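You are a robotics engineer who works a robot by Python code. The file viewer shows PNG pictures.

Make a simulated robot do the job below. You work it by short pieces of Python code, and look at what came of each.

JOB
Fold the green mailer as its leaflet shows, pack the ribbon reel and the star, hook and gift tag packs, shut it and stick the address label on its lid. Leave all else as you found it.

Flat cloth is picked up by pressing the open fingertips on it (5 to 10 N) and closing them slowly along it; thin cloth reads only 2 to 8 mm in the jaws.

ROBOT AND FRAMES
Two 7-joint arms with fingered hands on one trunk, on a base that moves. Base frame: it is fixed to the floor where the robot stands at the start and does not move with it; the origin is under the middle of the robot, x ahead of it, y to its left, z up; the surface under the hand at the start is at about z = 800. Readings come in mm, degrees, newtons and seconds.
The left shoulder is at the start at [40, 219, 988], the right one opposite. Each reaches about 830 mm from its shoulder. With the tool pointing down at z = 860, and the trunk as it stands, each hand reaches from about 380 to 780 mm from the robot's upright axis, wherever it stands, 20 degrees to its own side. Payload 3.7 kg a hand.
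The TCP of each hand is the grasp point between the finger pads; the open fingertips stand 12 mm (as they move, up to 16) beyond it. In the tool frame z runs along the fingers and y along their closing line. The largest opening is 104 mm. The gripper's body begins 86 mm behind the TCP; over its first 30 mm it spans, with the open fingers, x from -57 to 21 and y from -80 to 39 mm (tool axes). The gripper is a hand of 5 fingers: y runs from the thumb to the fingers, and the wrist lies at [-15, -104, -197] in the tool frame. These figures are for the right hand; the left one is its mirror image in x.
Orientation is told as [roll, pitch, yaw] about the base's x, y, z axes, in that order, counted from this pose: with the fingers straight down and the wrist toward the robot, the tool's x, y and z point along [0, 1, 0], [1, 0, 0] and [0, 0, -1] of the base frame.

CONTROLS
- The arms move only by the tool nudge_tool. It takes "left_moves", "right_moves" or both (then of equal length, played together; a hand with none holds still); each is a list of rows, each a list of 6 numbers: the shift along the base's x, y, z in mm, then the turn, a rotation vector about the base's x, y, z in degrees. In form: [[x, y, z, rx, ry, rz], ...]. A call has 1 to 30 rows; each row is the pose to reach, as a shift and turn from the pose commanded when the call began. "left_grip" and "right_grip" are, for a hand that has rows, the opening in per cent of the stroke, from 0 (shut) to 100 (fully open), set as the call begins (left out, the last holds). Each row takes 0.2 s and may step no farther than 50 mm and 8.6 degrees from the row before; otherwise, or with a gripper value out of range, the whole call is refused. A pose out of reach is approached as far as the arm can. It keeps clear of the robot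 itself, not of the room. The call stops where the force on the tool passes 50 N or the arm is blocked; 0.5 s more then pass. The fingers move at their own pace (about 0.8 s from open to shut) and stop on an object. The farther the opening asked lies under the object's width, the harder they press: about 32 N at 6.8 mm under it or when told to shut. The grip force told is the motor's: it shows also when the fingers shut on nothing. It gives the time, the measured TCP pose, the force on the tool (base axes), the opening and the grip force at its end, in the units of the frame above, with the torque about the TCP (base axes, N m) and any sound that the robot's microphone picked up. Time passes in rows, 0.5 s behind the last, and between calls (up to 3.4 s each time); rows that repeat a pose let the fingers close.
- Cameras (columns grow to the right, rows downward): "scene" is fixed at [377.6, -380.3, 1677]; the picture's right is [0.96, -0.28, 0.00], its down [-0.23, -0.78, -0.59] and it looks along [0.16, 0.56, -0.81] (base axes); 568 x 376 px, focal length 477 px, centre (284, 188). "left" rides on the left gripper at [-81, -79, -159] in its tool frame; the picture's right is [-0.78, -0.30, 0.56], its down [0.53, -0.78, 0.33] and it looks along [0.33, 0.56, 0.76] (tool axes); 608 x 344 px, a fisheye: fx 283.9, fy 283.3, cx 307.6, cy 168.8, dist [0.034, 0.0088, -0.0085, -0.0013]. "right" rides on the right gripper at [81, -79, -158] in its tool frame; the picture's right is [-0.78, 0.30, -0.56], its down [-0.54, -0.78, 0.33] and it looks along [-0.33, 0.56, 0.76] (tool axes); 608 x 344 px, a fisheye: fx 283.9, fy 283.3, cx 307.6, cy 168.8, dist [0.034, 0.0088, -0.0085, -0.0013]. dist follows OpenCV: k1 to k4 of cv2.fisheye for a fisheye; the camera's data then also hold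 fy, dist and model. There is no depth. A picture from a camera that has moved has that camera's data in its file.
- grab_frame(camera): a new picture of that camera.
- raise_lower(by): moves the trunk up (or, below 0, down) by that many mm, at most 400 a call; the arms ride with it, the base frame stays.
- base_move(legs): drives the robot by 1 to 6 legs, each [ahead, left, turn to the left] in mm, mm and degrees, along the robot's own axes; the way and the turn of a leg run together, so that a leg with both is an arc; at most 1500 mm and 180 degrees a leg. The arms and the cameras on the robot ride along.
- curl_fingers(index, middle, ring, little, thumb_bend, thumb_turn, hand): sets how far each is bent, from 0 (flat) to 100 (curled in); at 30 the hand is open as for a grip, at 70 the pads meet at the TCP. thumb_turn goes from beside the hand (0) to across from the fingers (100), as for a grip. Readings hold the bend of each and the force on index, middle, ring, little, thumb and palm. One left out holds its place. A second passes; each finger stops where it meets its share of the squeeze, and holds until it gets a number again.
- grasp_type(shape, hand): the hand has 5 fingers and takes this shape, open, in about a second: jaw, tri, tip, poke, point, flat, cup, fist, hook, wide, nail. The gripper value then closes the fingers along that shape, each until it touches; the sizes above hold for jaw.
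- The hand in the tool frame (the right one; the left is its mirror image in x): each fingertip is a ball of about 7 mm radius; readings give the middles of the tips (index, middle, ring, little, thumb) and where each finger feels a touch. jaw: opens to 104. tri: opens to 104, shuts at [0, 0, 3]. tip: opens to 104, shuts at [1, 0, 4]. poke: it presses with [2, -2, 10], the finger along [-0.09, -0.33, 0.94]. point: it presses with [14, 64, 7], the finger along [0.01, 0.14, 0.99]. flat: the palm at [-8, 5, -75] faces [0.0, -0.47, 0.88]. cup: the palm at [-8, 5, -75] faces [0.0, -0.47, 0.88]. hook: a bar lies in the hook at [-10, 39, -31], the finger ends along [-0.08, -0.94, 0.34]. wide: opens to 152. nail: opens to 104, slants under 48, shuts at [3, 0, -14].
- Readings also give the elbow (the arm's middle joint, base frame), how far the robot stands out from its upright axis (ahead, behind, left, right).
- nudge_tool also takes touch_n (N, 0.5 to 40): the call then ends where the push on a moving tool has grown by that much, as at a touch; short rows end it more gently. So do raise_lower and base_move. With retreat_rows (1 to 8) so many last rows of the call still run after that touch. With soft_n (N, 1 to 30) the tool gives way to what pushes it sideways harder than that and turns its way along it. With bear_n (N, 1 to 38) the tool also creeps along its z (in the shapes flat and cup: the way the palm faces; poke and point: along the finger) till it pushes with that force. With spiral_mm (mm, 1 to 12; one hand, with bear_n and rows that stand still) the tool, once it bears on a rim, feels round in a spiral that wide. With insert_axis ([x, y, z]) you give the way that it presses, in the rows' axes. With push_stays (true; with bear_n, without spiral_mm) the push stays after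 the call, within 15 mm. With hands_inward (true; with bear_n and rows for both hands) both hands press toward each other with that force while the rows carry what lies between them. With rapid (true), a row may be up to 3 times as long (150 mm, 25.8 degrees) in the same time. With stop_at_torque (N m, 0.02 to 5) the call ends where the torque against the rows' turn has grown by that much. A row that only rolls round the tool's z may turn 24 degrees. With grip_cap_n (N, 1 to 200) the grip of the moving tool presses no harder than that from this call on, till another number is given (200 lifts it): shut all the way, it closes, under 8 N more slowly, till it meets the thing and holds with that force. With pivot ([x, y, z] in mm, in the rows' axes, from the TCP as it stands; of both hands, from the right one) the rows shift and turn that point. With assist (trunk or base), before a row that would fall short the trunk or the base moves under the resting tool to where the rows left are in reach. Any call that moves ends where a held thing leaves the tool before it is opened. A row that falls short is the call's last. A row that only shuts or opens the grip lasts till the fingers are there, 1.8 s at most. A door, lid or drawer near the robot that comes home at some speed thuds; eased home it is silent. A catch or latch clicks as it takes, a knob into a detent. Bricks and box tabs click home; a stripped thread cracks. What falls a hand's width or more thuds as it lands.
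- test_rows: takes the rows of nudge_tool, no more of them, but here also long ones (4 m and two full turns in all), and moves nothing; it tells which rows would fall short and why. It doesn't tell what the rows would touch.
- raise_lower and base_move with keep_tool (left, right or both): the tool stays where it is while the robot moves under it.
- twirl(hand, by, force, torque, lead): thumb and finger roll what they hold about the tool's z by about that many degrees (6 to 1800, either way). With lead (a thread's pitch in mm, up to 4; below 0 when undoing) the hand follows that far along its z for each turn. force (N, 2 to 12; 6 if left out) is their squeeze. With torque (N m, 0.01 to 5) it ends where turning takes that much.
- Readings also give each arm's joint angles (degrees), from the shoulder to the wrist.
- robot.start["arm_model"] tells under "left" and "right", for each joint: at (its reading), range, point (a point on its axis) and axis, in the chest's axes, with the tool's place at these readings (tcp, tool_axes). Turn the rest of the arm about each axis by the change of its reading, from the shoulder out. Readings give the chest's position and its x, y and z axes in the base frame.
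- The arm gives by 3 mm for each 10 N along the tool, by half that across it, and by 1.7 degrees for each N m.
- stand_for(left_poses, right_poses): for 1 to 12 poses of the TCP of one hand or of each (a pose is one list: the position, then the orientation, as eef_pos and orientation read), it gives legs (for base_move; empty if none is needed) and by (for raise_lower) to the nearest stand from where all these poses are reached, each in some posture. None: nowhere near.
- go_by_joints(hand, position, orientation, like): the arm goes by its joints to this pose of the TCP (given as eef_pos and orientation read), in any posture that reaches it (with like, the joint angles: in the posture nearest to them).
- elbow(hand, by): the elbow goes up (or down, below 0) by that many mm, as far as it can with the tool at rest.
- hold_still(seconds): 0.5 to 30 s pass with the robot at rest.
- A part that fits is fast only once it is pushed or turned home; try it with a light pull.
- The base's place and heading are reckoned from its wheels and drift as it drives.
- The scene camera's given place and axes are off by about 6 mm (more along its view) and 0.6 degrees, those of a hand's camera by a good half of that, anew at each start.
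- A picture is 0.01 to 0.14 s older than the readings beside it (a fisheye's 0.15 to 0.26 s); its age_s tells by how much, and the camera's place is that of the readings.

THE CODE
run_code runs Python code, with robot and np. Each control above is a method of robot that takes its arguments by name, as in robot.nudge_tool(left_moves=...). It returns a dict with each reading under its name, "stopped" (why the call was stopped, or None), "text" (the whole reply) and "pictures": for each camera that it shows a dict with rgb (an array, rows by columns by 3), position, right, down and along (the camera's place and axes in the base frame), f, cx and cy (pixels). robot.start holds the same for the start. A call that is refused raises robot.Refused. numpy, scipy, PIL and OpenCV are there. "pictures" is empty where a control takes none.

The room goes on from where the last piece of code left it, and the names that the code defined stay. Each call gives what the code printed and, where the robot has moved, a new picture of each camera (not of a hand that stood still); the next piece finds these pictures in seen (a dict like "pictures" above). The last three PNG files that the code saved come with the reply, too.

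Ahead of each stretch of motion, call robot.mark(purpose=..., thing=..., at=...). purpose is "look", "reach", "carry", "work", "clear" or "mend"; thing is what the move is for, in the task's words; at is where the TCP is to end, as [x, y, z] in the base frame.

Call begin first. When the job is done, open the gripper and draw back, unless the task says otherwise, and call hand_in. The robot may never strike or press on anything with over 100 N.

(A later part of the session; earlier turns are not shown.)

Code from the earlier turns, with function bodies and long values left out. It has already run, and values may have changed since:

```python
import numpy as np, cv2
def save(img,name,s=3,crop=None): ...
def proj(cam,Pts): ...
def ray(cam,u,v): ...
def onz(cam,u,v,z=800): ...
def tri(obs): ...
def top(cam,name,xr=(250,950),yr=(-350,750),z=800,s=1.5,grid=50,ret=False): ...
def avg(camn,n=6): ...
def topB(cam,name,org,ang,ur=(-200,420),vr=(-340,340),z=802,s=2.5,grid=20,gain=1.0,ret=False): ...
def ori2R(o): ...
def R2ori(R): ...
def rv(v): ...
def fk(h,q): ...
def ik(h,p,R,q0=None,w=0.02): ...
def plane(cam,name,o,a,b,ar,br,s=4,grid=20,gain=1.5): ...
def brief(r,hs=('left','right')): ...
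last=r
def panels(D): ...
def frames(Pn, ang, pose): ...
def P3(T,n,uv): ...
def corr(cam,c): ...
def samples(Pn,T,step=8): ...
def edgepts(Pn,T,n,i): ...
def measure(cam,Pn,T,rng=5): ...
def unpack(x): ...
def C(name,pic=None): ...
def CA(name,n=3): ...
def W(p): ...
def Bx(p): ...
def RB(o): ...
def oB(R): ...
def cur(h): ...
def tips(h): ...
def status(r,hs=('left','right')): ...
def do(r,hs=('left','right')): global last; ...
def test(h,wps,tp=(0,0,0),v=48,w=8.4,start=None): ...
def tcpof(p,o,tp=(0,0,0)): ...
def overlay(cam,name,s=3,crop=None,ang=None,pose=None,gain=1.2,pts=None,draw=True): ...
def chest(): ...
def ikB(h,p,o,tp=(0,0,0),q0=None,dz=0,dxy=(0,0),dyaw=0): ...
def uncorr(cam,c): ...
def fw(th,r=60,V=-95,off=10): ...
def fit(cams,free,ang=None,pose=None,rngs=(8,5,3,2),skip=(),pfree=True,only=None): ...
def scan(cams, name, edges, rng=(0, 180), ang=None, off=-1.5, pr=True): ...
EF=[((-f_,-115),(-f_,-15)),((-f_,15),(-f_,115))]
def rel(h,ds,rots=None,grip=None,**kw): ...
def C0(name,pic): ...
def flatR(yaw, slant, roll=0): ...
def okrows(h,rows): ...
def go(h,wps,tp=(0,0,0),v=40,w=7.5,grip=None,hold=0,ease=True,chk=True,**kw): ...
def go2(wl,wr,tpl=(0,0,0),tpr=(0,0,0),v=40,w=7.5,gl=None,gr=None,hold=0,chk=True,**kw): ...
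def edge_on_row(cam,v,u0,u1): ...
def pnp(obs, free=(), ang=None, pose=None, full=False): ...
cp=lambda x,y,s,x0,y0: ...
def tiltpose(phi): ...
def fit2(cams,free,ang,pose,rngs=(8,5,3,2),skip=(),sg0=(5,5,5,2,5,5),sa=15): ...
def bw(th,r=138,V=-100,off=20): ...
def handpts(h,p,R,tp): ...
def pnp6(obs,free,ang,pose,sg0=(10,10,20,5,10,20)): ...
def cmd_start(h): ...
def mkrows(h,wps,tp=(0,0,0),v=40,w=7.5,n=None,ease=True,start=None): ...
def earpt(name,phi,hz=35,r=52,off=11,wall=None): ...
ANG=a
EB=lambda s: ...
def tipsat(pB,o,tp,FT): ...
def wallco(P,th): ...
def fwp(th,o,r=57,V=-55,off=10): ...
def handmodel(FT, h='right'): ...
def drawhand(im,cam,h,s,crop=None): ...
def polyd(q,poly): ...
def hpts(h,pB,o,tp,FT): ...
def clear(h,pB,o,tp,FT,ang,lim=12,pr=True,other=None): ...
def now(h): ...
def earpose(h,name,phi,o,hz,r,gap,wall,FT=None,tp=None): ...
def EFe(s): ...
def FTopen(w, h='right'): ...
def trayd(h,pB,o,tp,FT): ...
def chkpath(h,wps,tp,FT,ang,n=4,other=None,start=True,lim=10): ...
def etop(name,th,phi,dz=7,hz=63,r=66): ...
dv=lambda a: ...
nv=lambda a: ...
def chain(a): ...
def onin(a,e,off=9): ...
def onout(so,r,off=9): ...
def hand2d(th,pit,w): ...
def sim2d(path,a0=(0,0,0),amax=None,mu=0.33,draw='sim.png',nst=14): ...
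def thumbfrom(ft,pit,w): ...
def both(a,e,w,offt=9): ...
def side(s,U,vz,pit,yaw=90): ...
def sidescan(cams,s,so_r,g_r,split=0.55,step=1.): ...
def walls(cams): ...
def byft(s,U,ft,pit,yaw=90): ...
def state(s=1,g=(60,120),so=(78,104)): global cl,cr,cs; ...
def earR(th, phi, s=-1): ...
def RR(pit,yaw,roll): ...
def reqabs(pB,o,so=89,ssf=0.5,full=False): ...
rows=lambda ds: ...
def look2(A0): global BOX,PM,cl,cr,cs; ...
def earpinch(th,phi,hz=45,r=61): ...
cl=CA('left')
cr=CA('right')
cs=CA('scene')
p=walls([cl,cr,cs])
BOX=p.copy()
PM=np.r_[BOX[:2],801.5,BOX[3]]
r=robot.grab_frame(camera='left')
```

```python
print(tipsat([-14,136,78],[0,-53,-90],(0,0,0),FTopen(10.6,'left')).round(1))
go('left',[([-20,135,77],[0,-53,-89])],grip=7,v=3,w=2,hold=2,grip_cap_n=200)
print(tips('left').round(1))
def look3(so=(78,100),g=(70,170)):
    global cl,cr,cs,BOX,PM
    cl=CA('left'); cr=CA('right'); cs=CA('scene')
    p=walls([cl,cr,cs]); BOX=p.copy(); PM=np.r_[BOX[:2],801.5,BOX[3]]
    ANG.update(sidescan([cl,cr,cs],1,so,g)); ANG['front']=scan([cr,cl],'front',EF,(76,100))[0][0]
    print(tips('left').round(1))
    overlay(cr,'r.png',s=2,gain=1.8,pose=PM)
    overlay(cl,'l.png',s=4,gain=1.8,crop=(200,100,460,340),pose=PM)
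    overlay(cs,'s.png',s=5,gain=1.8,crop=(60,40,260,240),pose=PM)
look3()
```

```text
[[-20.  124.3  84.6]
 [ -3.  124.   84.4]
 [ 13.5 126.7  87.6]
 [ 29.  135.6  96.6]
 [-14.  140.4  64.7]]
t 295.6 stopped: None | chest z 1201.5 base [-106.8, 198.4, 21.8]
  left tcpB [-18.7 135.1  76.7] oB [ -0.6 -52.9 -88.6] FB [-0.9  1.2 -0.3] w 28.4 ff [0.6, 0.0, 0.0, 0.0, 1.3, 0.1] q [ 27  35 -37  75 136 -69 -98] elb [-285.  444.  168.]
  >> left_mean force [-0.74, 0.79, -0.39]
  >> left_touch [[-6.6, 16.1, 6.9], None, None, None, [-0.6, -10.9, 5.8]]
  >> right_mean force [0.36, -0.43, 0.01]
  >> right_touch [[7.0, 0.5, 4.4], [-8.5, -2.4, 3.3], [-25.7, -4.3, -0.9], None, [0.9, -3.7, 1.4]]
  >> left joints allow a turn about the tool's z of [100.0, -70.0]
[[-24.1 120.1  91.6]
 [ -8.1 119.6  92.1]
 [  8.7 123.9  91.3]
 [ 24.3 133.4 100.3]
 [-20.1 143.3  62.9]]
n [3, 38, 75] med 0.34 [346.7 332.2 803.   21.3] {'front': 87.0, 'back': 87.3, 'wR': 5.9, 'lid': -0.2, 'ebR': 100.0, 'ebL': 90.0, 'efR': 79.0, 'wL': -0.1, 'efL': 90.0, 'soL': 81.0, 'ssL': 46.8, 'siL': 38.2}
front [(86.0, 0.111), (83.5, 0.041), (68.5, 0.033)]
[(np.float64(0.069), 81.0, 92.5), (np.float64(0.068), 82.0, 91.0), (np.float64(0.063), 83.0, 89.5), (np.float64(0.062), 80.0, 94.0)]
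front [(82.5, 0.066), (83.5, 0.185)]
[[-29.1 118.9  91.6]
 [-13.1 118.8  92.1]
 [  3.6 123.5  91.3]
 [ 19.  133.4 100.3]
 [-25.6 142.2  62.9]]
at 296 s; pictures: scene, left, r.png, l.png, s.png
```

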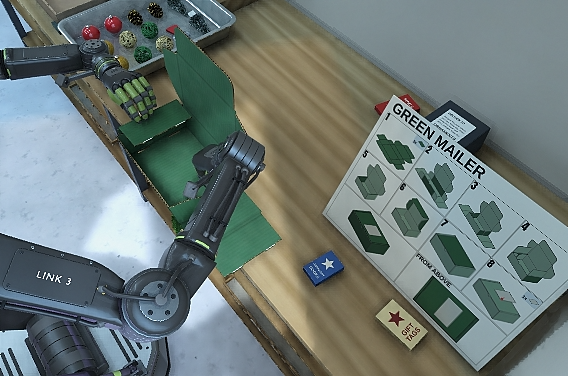

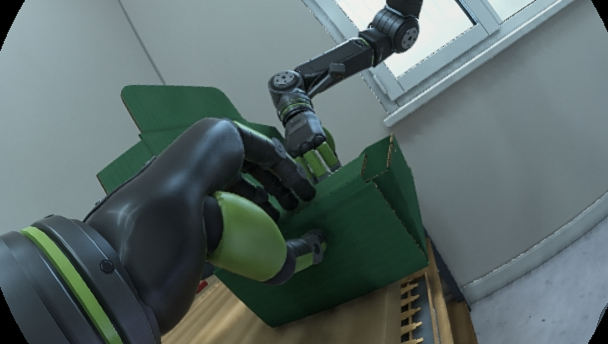

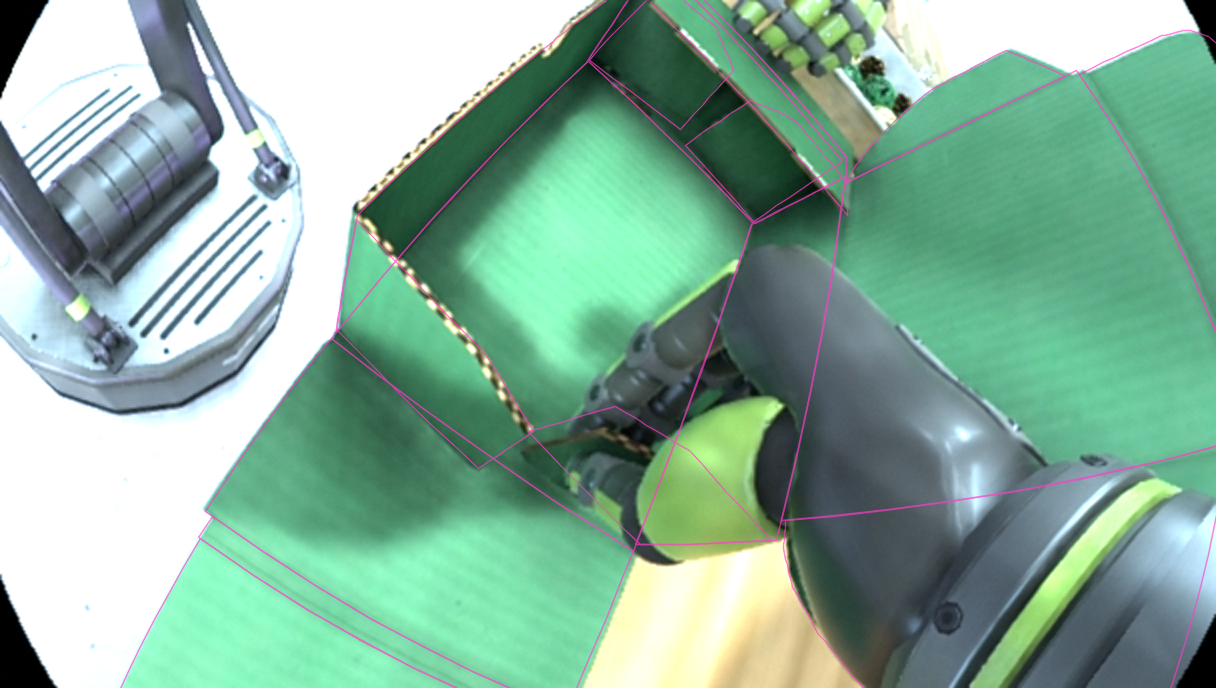

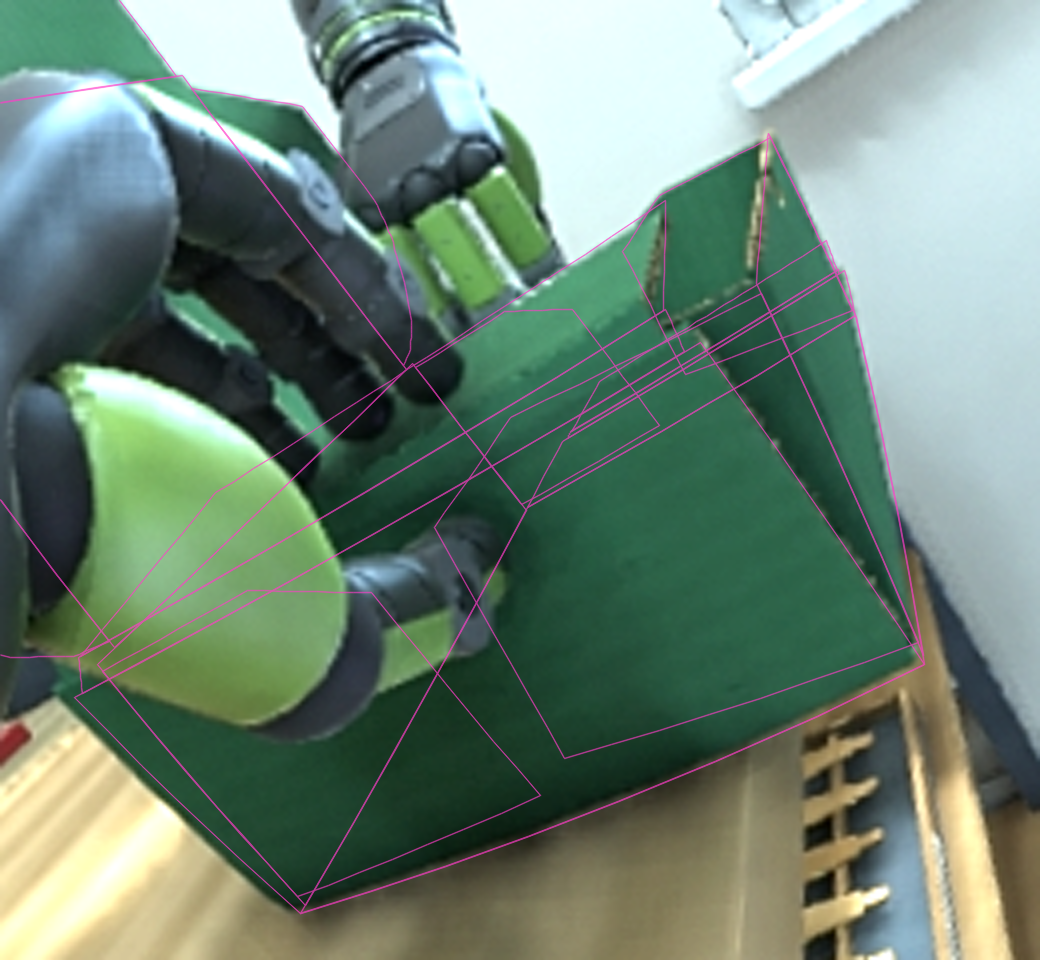

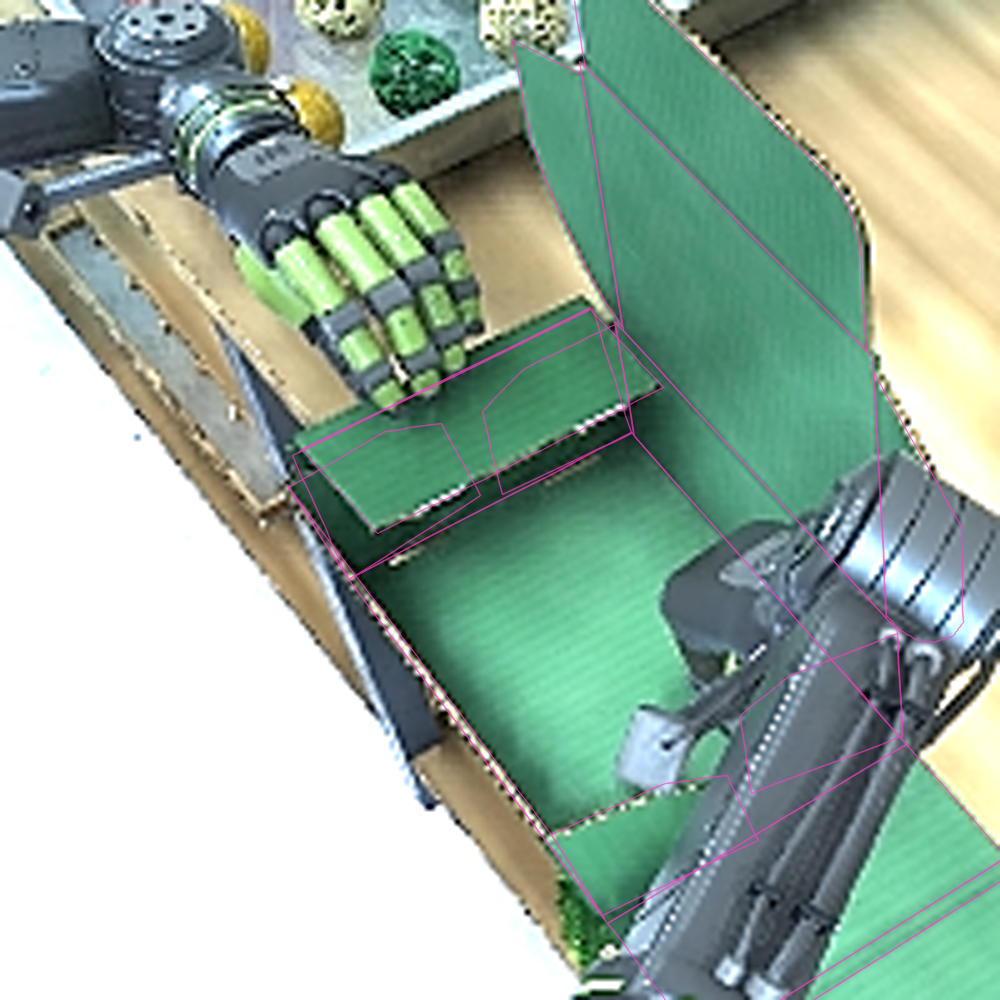

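```python
rel('left',[(0,0,-1.5),(0,-1,-3),(0,-3,-4),(0,-5,-4),(0,-6,-4),(0,-6,-4),(0,-6,-4)],grip=7)
look3()
```

```text
t 297.5 stopped: None | chest z 1201.5 base [-106.8, 198.4, 21.8]
  left tcpB [-25.5 129.   74.4] oB [ -0.6 -52.8 -87.4] FB [0.6 1.3 1.9] w 23.5 ff [1.6, 0.3, 1.2, 0.1, 2.8, 0.1] q [ 28  35 -38  75 137 -68 -99] elb [-296.  433.  170.]
  >> left_mean force [-0.79, 1.16, 2.84]
  >> left_touch [[-5.9, 14.1, 5.3], [11.8, 14.6, 5.5], [27.2, 12.3, 2.4], None, [-1.0, -9.6, 5.3]]
  >> right_mean force [0.31, -0.61, 0.18]
  >> right_touch [[7.1, 0.0, 3.8], [-10.9, -1.4, 3.1], [-26.1, -4.8, -2.5], None, [-0.3, -3.5, 1.6]]
  >> left joints allow a turn about the tool's z of [100.0, -70.0]
n [4, 39, 73] med 0.22 [346.3 332.3 803.   21.5] {'front': 82.5, 'back': 87.2, 'wR': 5.9, 'lid': -0.2, 'ebR': 100.0, 'ebL': 90.0, 'efR': 79.0, 'wL': -0.1, 'efL': 90.0, 'soL': 81.0, 'ssL': 50.9, 'siL': 41.6}
front [(81.5, 0.16), (82.5, 0.068), (66.0, 0.036)]
[(np.float64(0.062), 85.0, 101.5), (np.float64(0.058), 84.0, 103.0), (np.float64(0.057), 86.0, 100.0), (np.float64(0.055), 89.0, 94.0)]
front [(82.5, 0.067), (82.0, 0.17)]
[[-31.2 115.2  87.9]
 [-13.6 114.4  88.6]
 [  2.4 119.2  87.4]
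 [ 18.8 129.1  95.1]
 [-26.  135.2  63.7]]
at 298 s; pictures: scene, left, r.png, l.png, s.png
```

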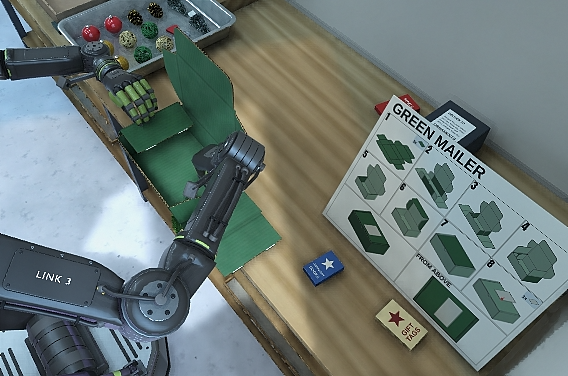

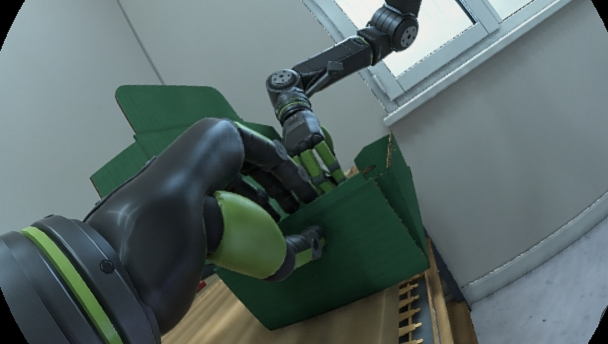

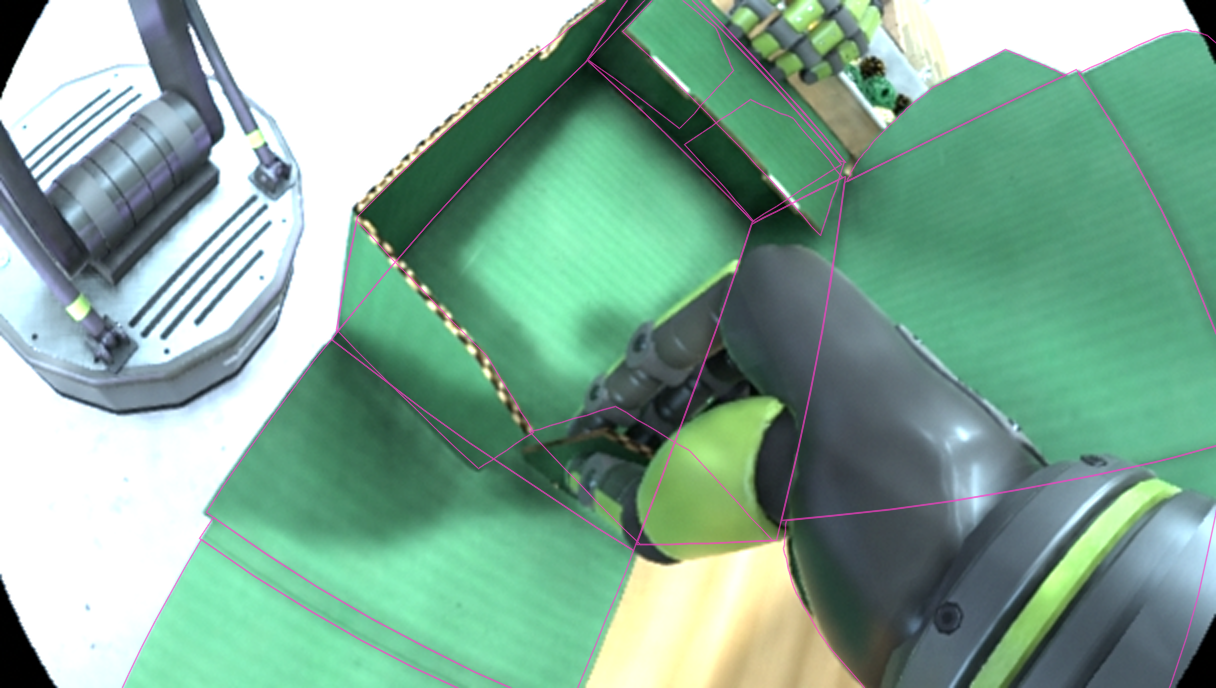

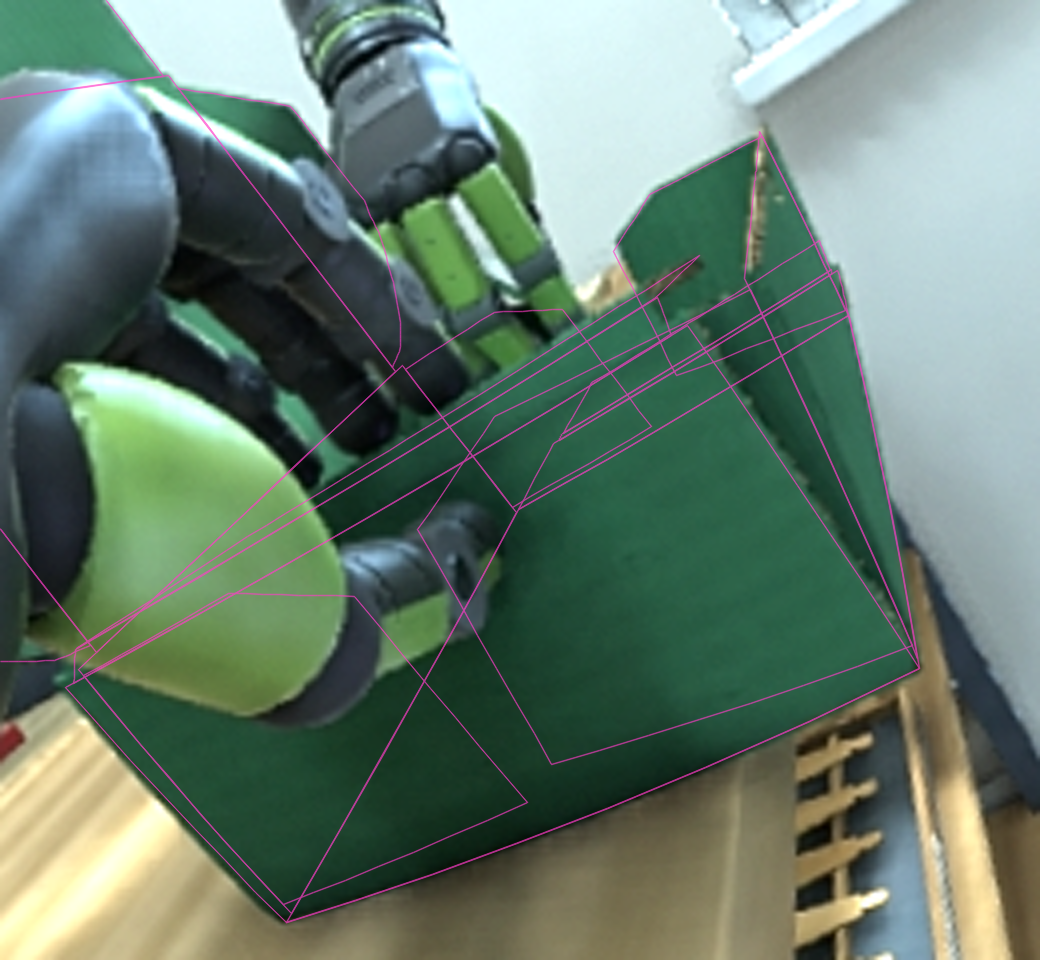

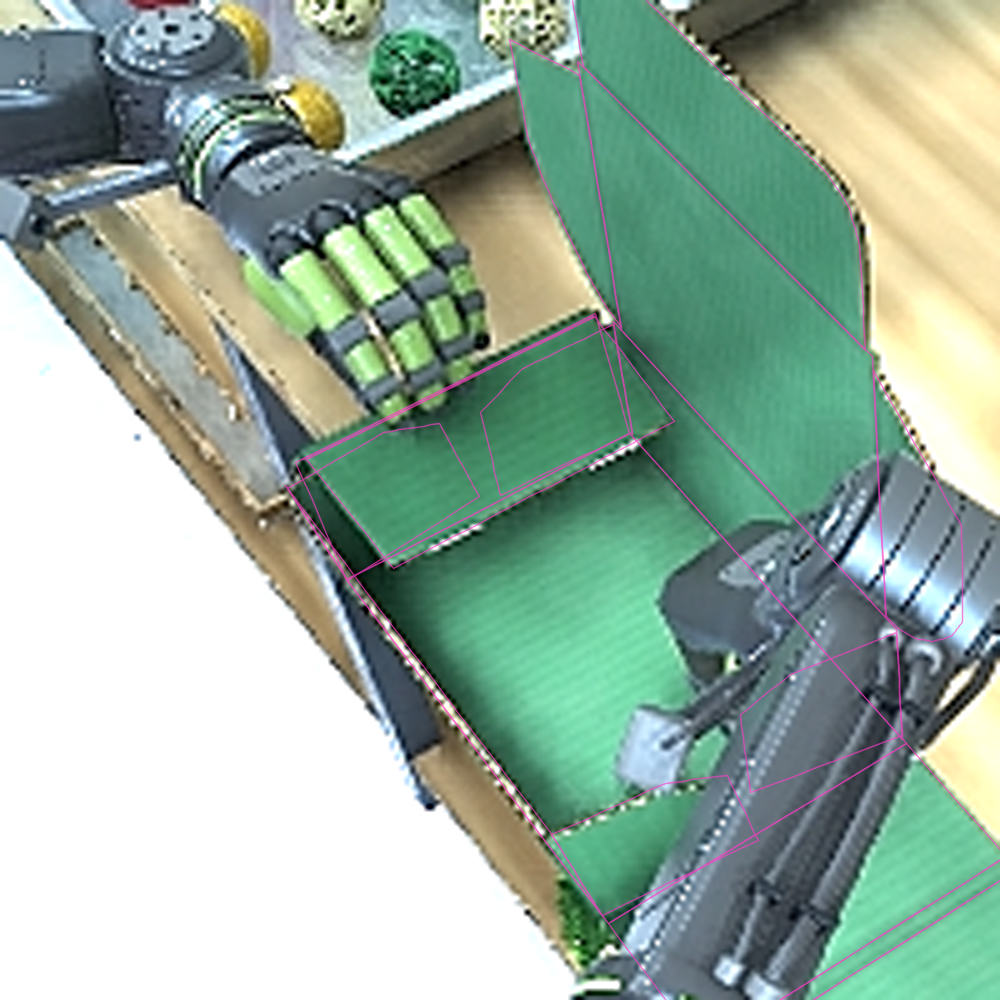

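```python
rel('left',[(0,-1.5,-1),(0,-3,-2),(0,-4,-3.5),(0,-4,-5),(0,-4,-6.5),(0,-4,-8),(0,-4,-9.5),(0,-4,-11),(0,-4,-12)],touch_n=17)
look3()
```

```text
t 299.9 stopped: None | chest z 1201.5 base [-106.8, 198.4, 21.8]
  left tcpB [-23.6 125.1  68.8] oB [  0.1 -53.2 -88.3] FB [-3.6  2.1 13.6] w 22.7 ff [3.5, 2.1, 4.9, 0.0, 7.5, 0.0] q [  28   34  -38   73  137  -69 -100] elb [-293.  426.  164.]
  >> left_touch [[-6.2, 14.5, 2.9], [11.1, 15.0, 3.7], [28.2, 15.4, 1.0], None, [-0.6, -10.2, 8.3]]
  >> right_touch [[4.9, 0.2, 3.6], [-10.2, -2.2, 2.9], [-26.1, -3.5, -2.1], None, [-0.5, -3.4, 2.6]]
  >> left joints allow a turn about the tool's z of [100.0, -100.0]
n [6, 38, 77] med 0.21 [346.2 332.4 803.   21.7] {'front': 82.5, 'back': 87.1, 'wR': 5.9, 'lid': -0.2, 'ebR': 100.0, 'ebL': 90.0, 'efR': 79.0, 'wL': -0.1, 'efL': 90.0, 'soL': 85.0, 'ssL': 55.8, 'siL': 45.7}
front [(81.5, 0.15), (82.5, 0.067), (66.5, 0.036)]
[(np.float64(0.037), 90.0, 118.0), (np.float64(0.036), 89.0, 121.0), (np.float64(0.036), 91.0, 116.5), (np.float64(0.035), 88.0, 124.0)]
front [(82.5, 0.066), (81.5, 0.153)]
[[-28.3 109.5  82.7]
 [-11.5 110.4  83.3]
 [  5.1 114.   84.5]
 [ 20.1 125.1  89.9]
 [-24.3 130.9  60.1]]
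at 300 s; pictures: scene, left, r.png, l.png, s.png
```

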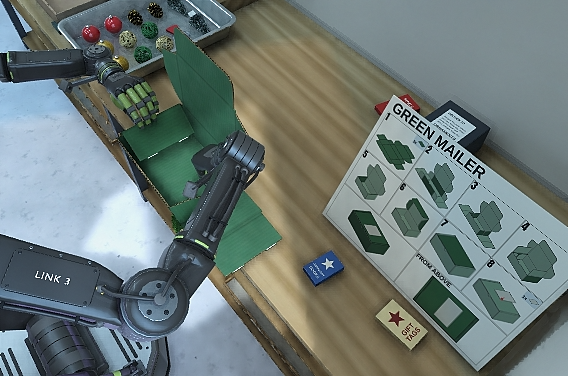

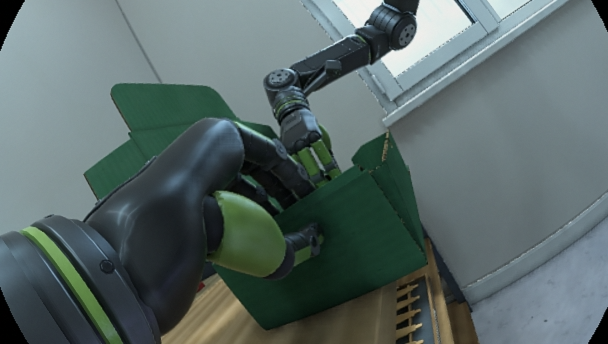

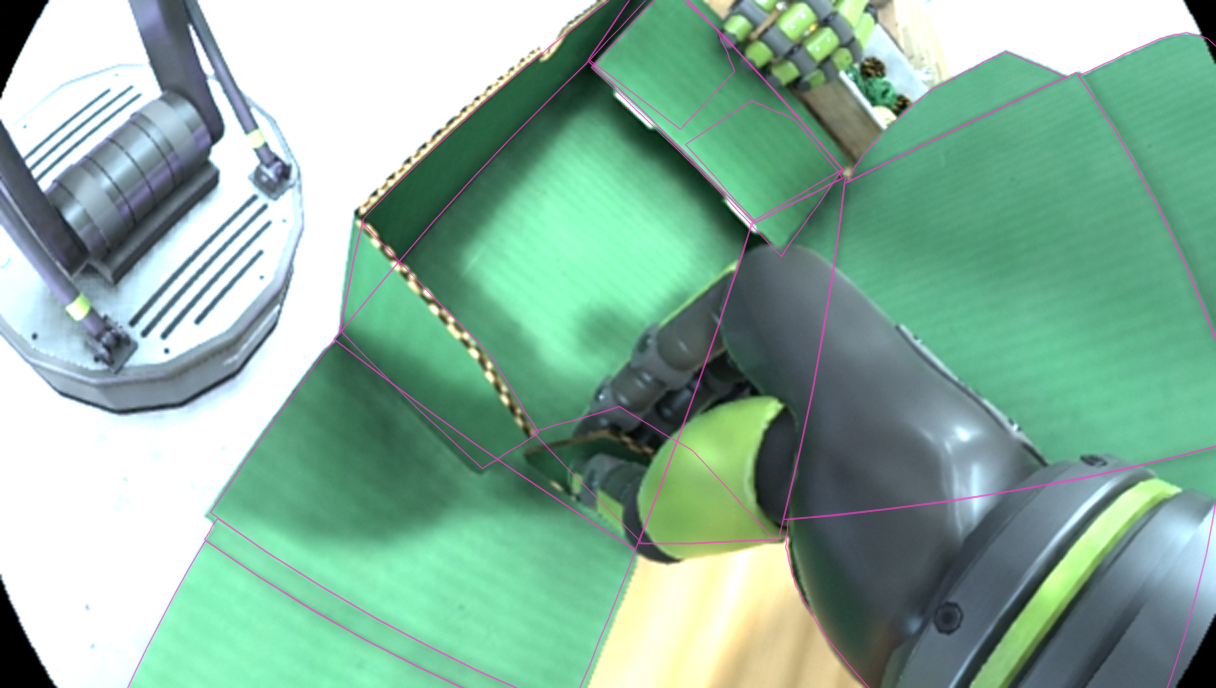

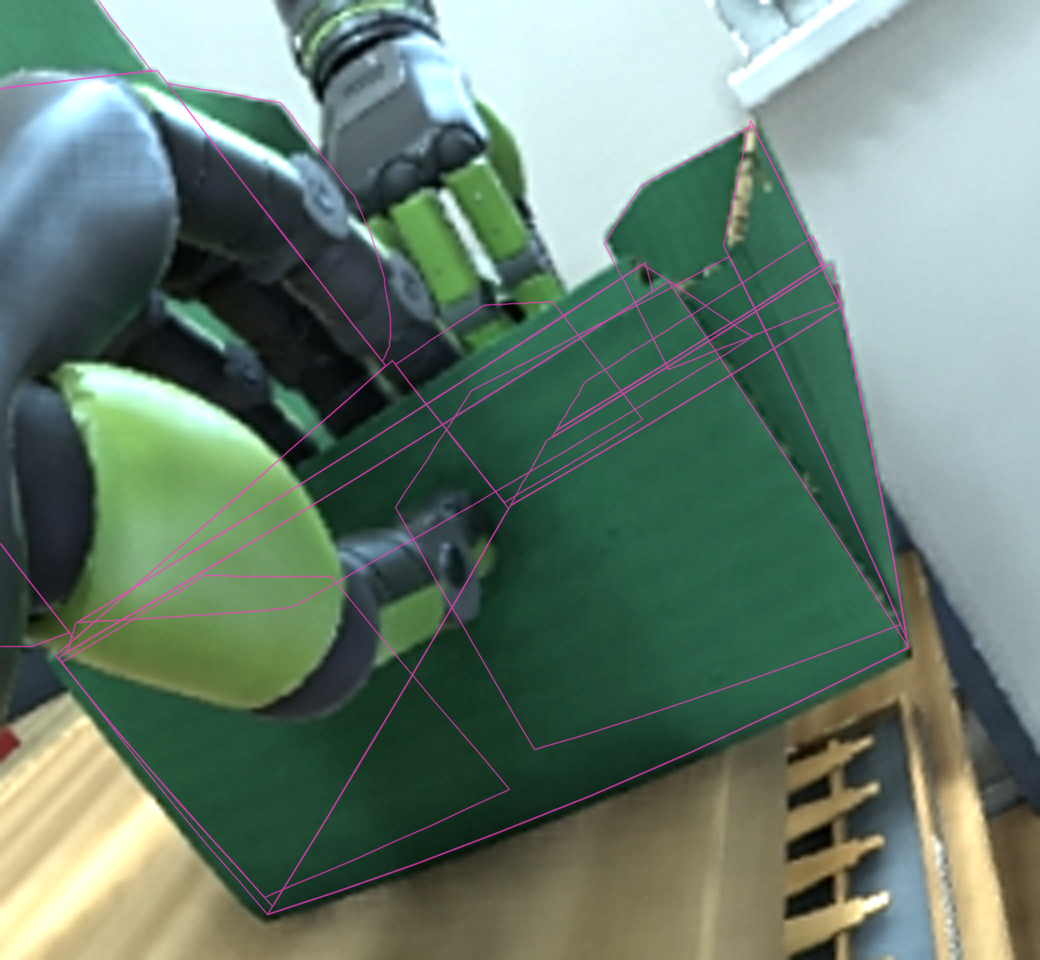

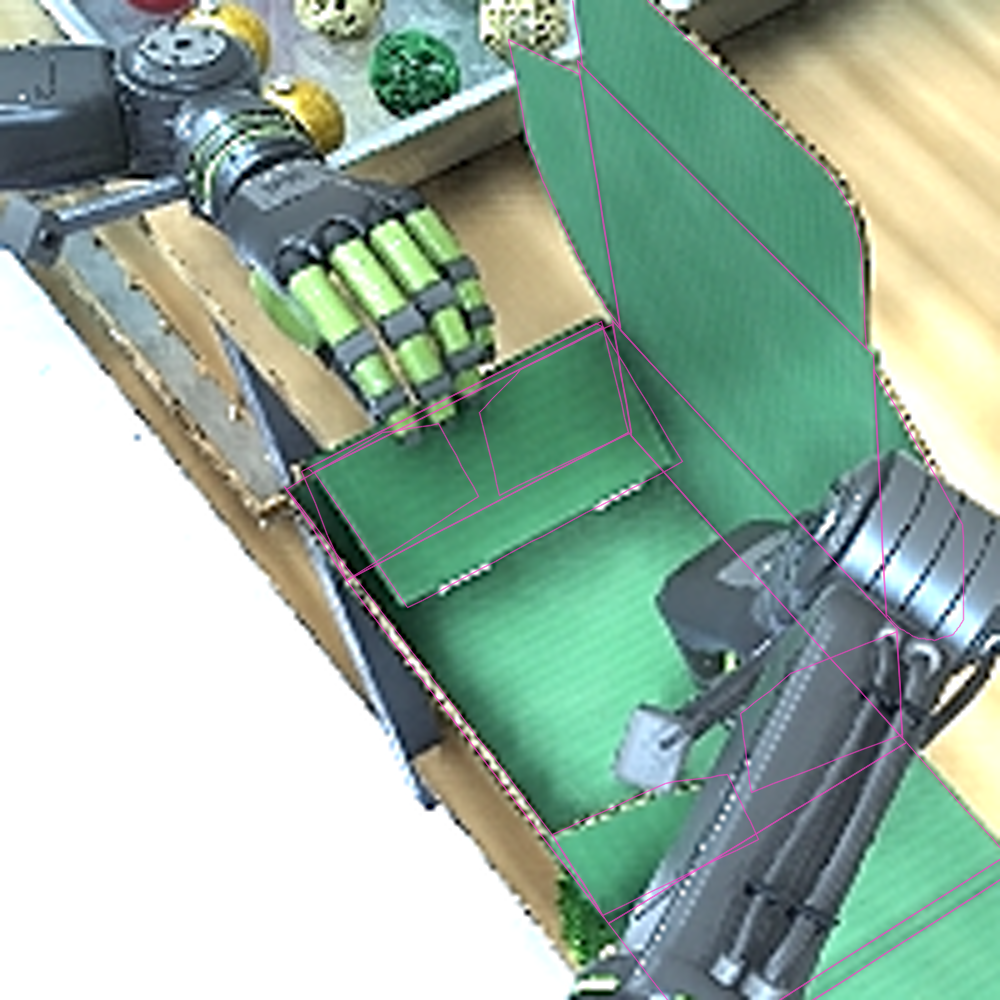

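```python
def rel2(dl,dr,gl=None,gr=None,**kw):
    Rb=rv([0,0,BOX[3]]); f=lambda ds:[np.r_[Rb@np.array(d[:3],float),Rb@np.array(d[3:6] if len(d)>3 else [0,0,0],float)].round(2).tolist() for d in ds]
    a={'left_moves':f(dl),'right_moves':f(dr)}
    if gl is not None: a['left_grip']=gl
    if gr is not None: a['right_grip']=gr
    return do(robot.nudge_tool(**a,**kw))
print(rv([0,-1.3,0])@np.array([-60,0,47.5]))
rel2([(0,0,0),(0,-0.5,-0.5),(0,-1.5,-1),(0,-2.5,-1.5),(0,-3,-2),(0,-3,-2)],[(-0.6,0,-0.8,0,-0.6,0),(-1.2,0,-1.6,0,-1.3,0)]+[(-1.2,0,-1.6,0,-1.3,0)]*4)
look3(so=(84,96),g=(100,150))
```

```text
[-61.1   0.   46.1]
t 301.8 stopped: None | chest z 1201.5 base [-106.8, 198.4, 21.8]
  left tcpB [-22.4 123.   67.1] oB [  0.1 -53.2 -88.4] FB [-1.7  5.2 13.2] w 22.8 ff [3.3, 2.5, 3.6, 0.0, 8.8, 0.0] q [  28   33  -38   73  136  -69 -100] elb [-290.  425.  162.]
  right tcpB [  18.2 -112.7   44.3] oB [-3.9  0.2 94.9] FB [ 0.6 -0.6  0.6] w 0.2 ff [13.4, 4.8, 1.9, 0.0, 20.0, 0.0] q [ 50  40 -56  83  92 -72 -68] elb [-223. -363.  244.]
  >> left_touch [[-6.0, 14.7, 3.4], [10.2, 15.6, 2.6], [27.9, 16.8, 0.8], None, [0.6, -10.7, 8.8]]
  >> right_touch [[5.3, 0.0, 3.8], [-11.9, -2.3, 3.1], [-26.6, -3.2, -2.2], None, [-1.6, -3.8, 1.8]]
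  >> left joints allow a turn about the tool's z of [100.0, -100.0]
  >> right joints allow a turn about the tool's z of [150.0, -130.0]
n [10, 35, 79] med 0.2 [347.4 331.5 803.   21.8] {'front': 82.5, 'back': 88.8, 'wR': 5.9, 'lid': -0.2, 'ebR': 100.0, 'ebL': 90.0, 'efR': 79.0, 'wL': -0.1, 'efL': 90.0, 'soL': 90.0, 'ssL': 64.9, 'siL': 53.1}
front [(83.5, 0.138), (83.0, 0.061), (66.5, 0.037)]
[(np.float64(0.039), 86.0, 137.5), (np.float64(0.038), 87.0, 134.5), (np.float64(0.038), 86.0, 139.0), (np.float64(0.038), 86.0, 136.0)]
front [(82.0, 0.061), (83.0, 0.142)]
[[-28.1 108.8  81. ]
 [-11.3 109.7  81.6]
 [  4.8 112.9  83.7]
 [ 20.4 124.4  88.2]
 [-22.9 130.   57.4]]
at 302 s; pictures: scene, r.png, l.png, s.png
```

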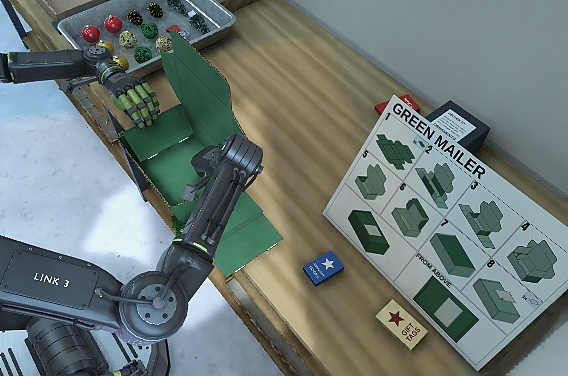

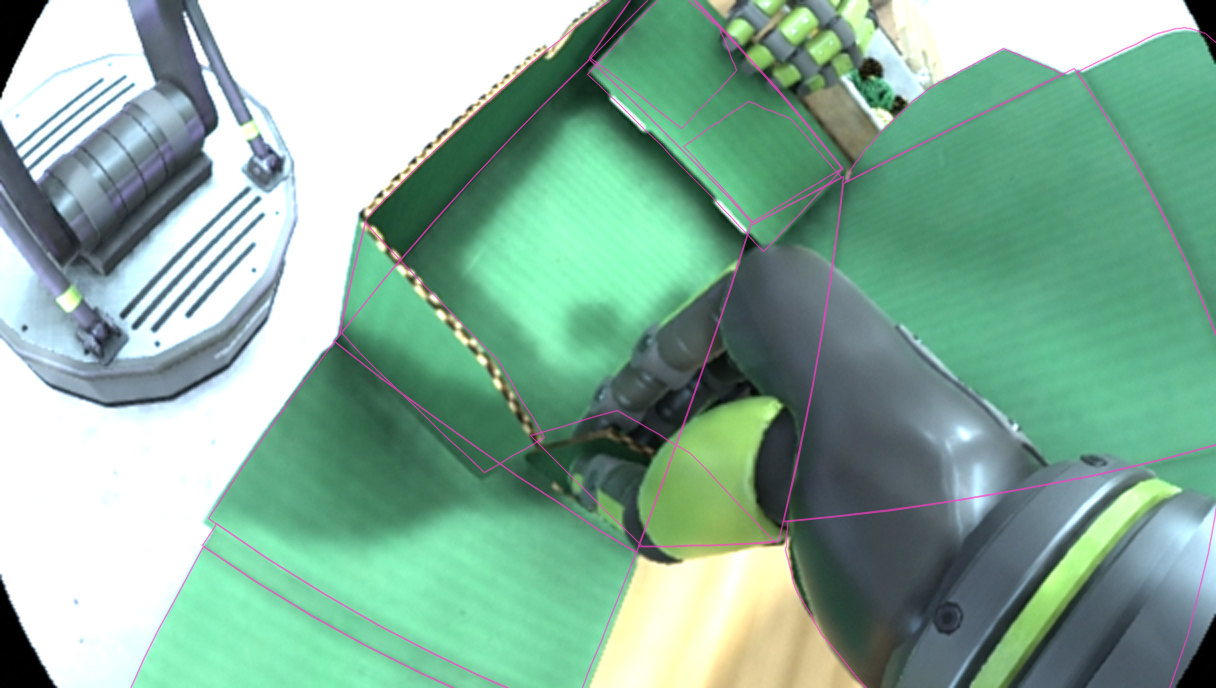

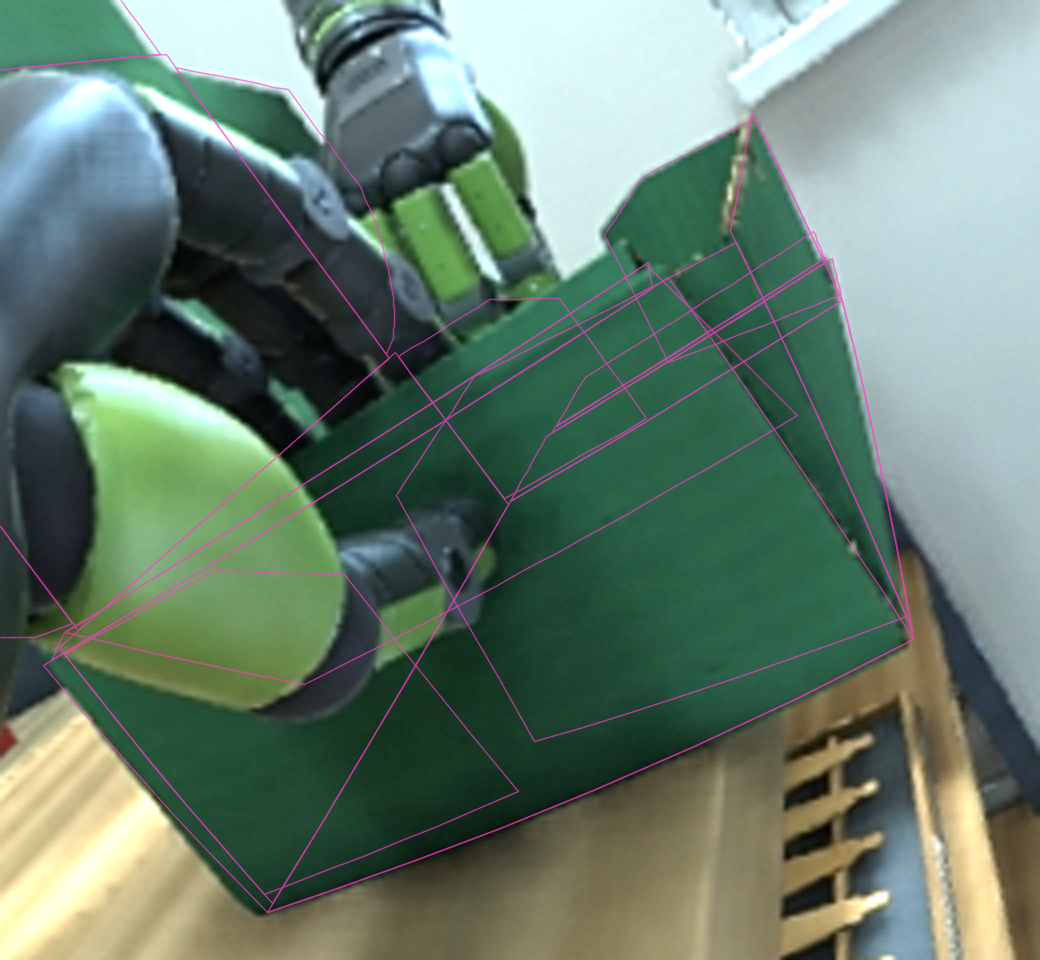

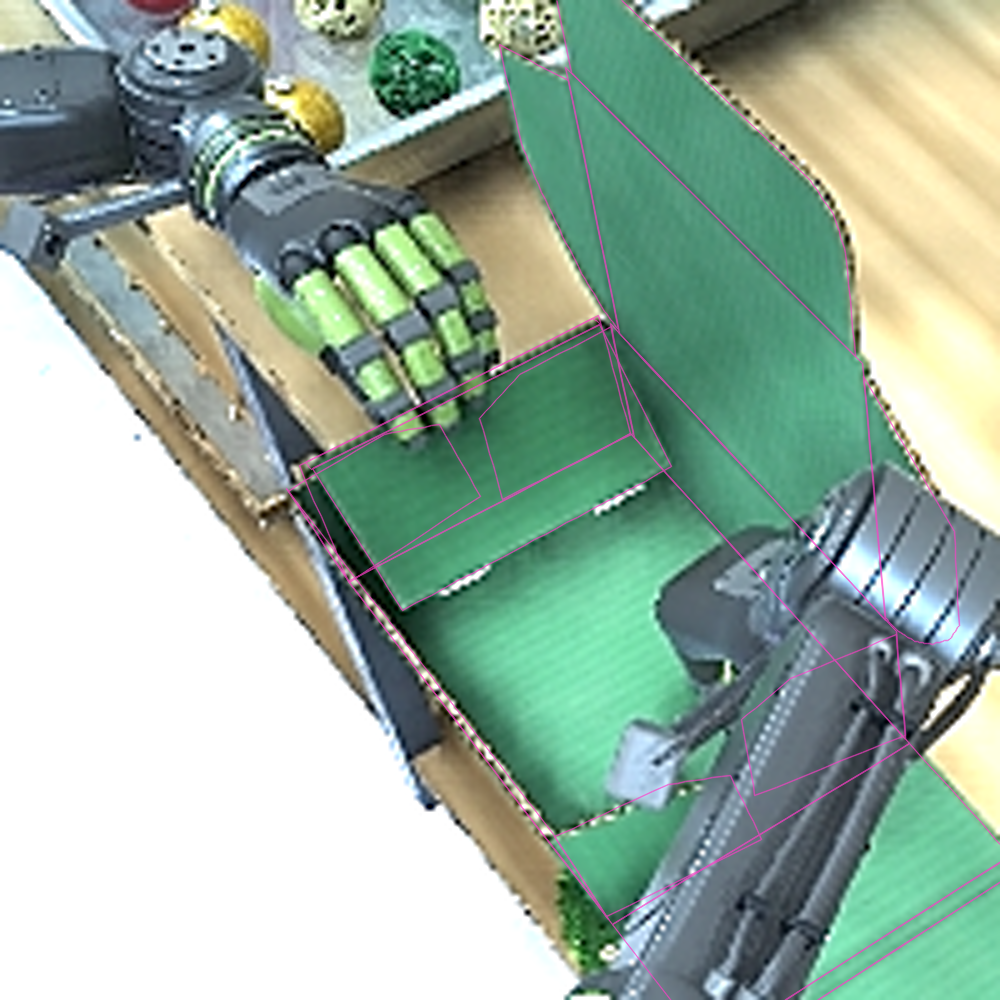

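```python
def fearpinch(th,phi,hz=45,r=42): return (earpt('efR',phi,hz,r,1.5,th),rv([0,th-86,0])@ori2R([0,0,91]))
pF,oF=fearpinch(83,86); print(pF,R2ori(oF))
wp=[([17,-117,45],[-3.5,0,94]),([0,-122,47],[-1,0,92]),(pF,oF)]
chkpath('right',wp,(0,0,0),FTopen(46),{'ebR':80,'efR':79},other=now('left'))
robot.mark(purpose='reach',thing='right front ear of the green mailer',at=tcpof(pF,oF))
go('right',wp,grip=32,v=14)
look3(so=(84,96),g=(100,150)); print(tips('right').round())
```

```text
[ -41.8 -122.1   49.8] [-3.   0.1 91. ]
[  17 -117   45] [-4  0 94] {'ebR': (5, 'T3', 'out', [115, -180])}
[   0 -122   47] [-1  0 92] {'ebR': (9, 'T3', 'out', [116, -186])}
[ -42 -122   50] [[-1  0  0]
 [ 0  1  0]
 [ 0  0 -1]] {'lid': (-4, 'R3', 'out', [223, 0]), 'soR': (-7, 'R3', 'in', [-64, -149]), 'ssR': (7, 'T3', 'out', [-63, -183]), 'table': (-13518, 'wrist'), 'efR': (-1, 'M3', 'out', [-91, -142])}
t 303.5 stopped: None | chest z 1200.8 base [-106.8, 198.4, 21.8]
  right tcpB [ -42.8 -123.9   49.7] oB [-2.9  0.1 91. ] FB [ 0.9  0.5 -0.2] w 47.9 ff [0.1, 0.0, 0.1, 0.1, 0.0, 0.1] q [ 44  50 -55 100  91 -67 -57] elb [-269. -405.  252.]
  >> left_touch [[-5.0, 15.1, 2.8], [10.9, 15.9, 2.0], [26.1, 16.9, -1.2], None, [-2.2, -10.9, 10.7]]
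  >> right joints allow a turn about the tool's z of [160.0, -150.0]
n [8, 28, 102] med 0.16 [345.9 327.  803.   20.5] {'front': 82.0, 'back': 82.5, 'wR': 5.9, 'lid': -0.2, 'ebR': 100.0, 'ebL': 90.0, 'efR': 79.0, 'wL': -0.1, 'efL': 90.0, 'soL': 86.0, 'ssL': 75.6, 'siL': 61.9}
front [(81.0, 0.138), (79.0, 0.103), (66.0, 0.037)]
[(np.float64(0.034), 90.0, 125.5), (np.float64(0.034), 89.0, 127.0), (np.float64(0.034), 90.0, 124.0), (np.float64(0.034), 87.0, 125.5)]
front [(82.5, 0.204), (82.5, 0.155)]
[[-27.6 110.7  79.7]
 [-11.  111.9  80. ]
 [  4.9 114.2  83.8]
 [ 20.4 127.3  86.6]
 [-23.3 131.1  55.2]]
[[ -44.  -90.   46.]
 [ -27.  -90.   46.]
 [ -11.  -89.   52.]
 [   4.  -85.   63.]
 [ -36. -154.   47.]]
at 303 s; pictures: scene, right, r.png, l.png, s.png
```

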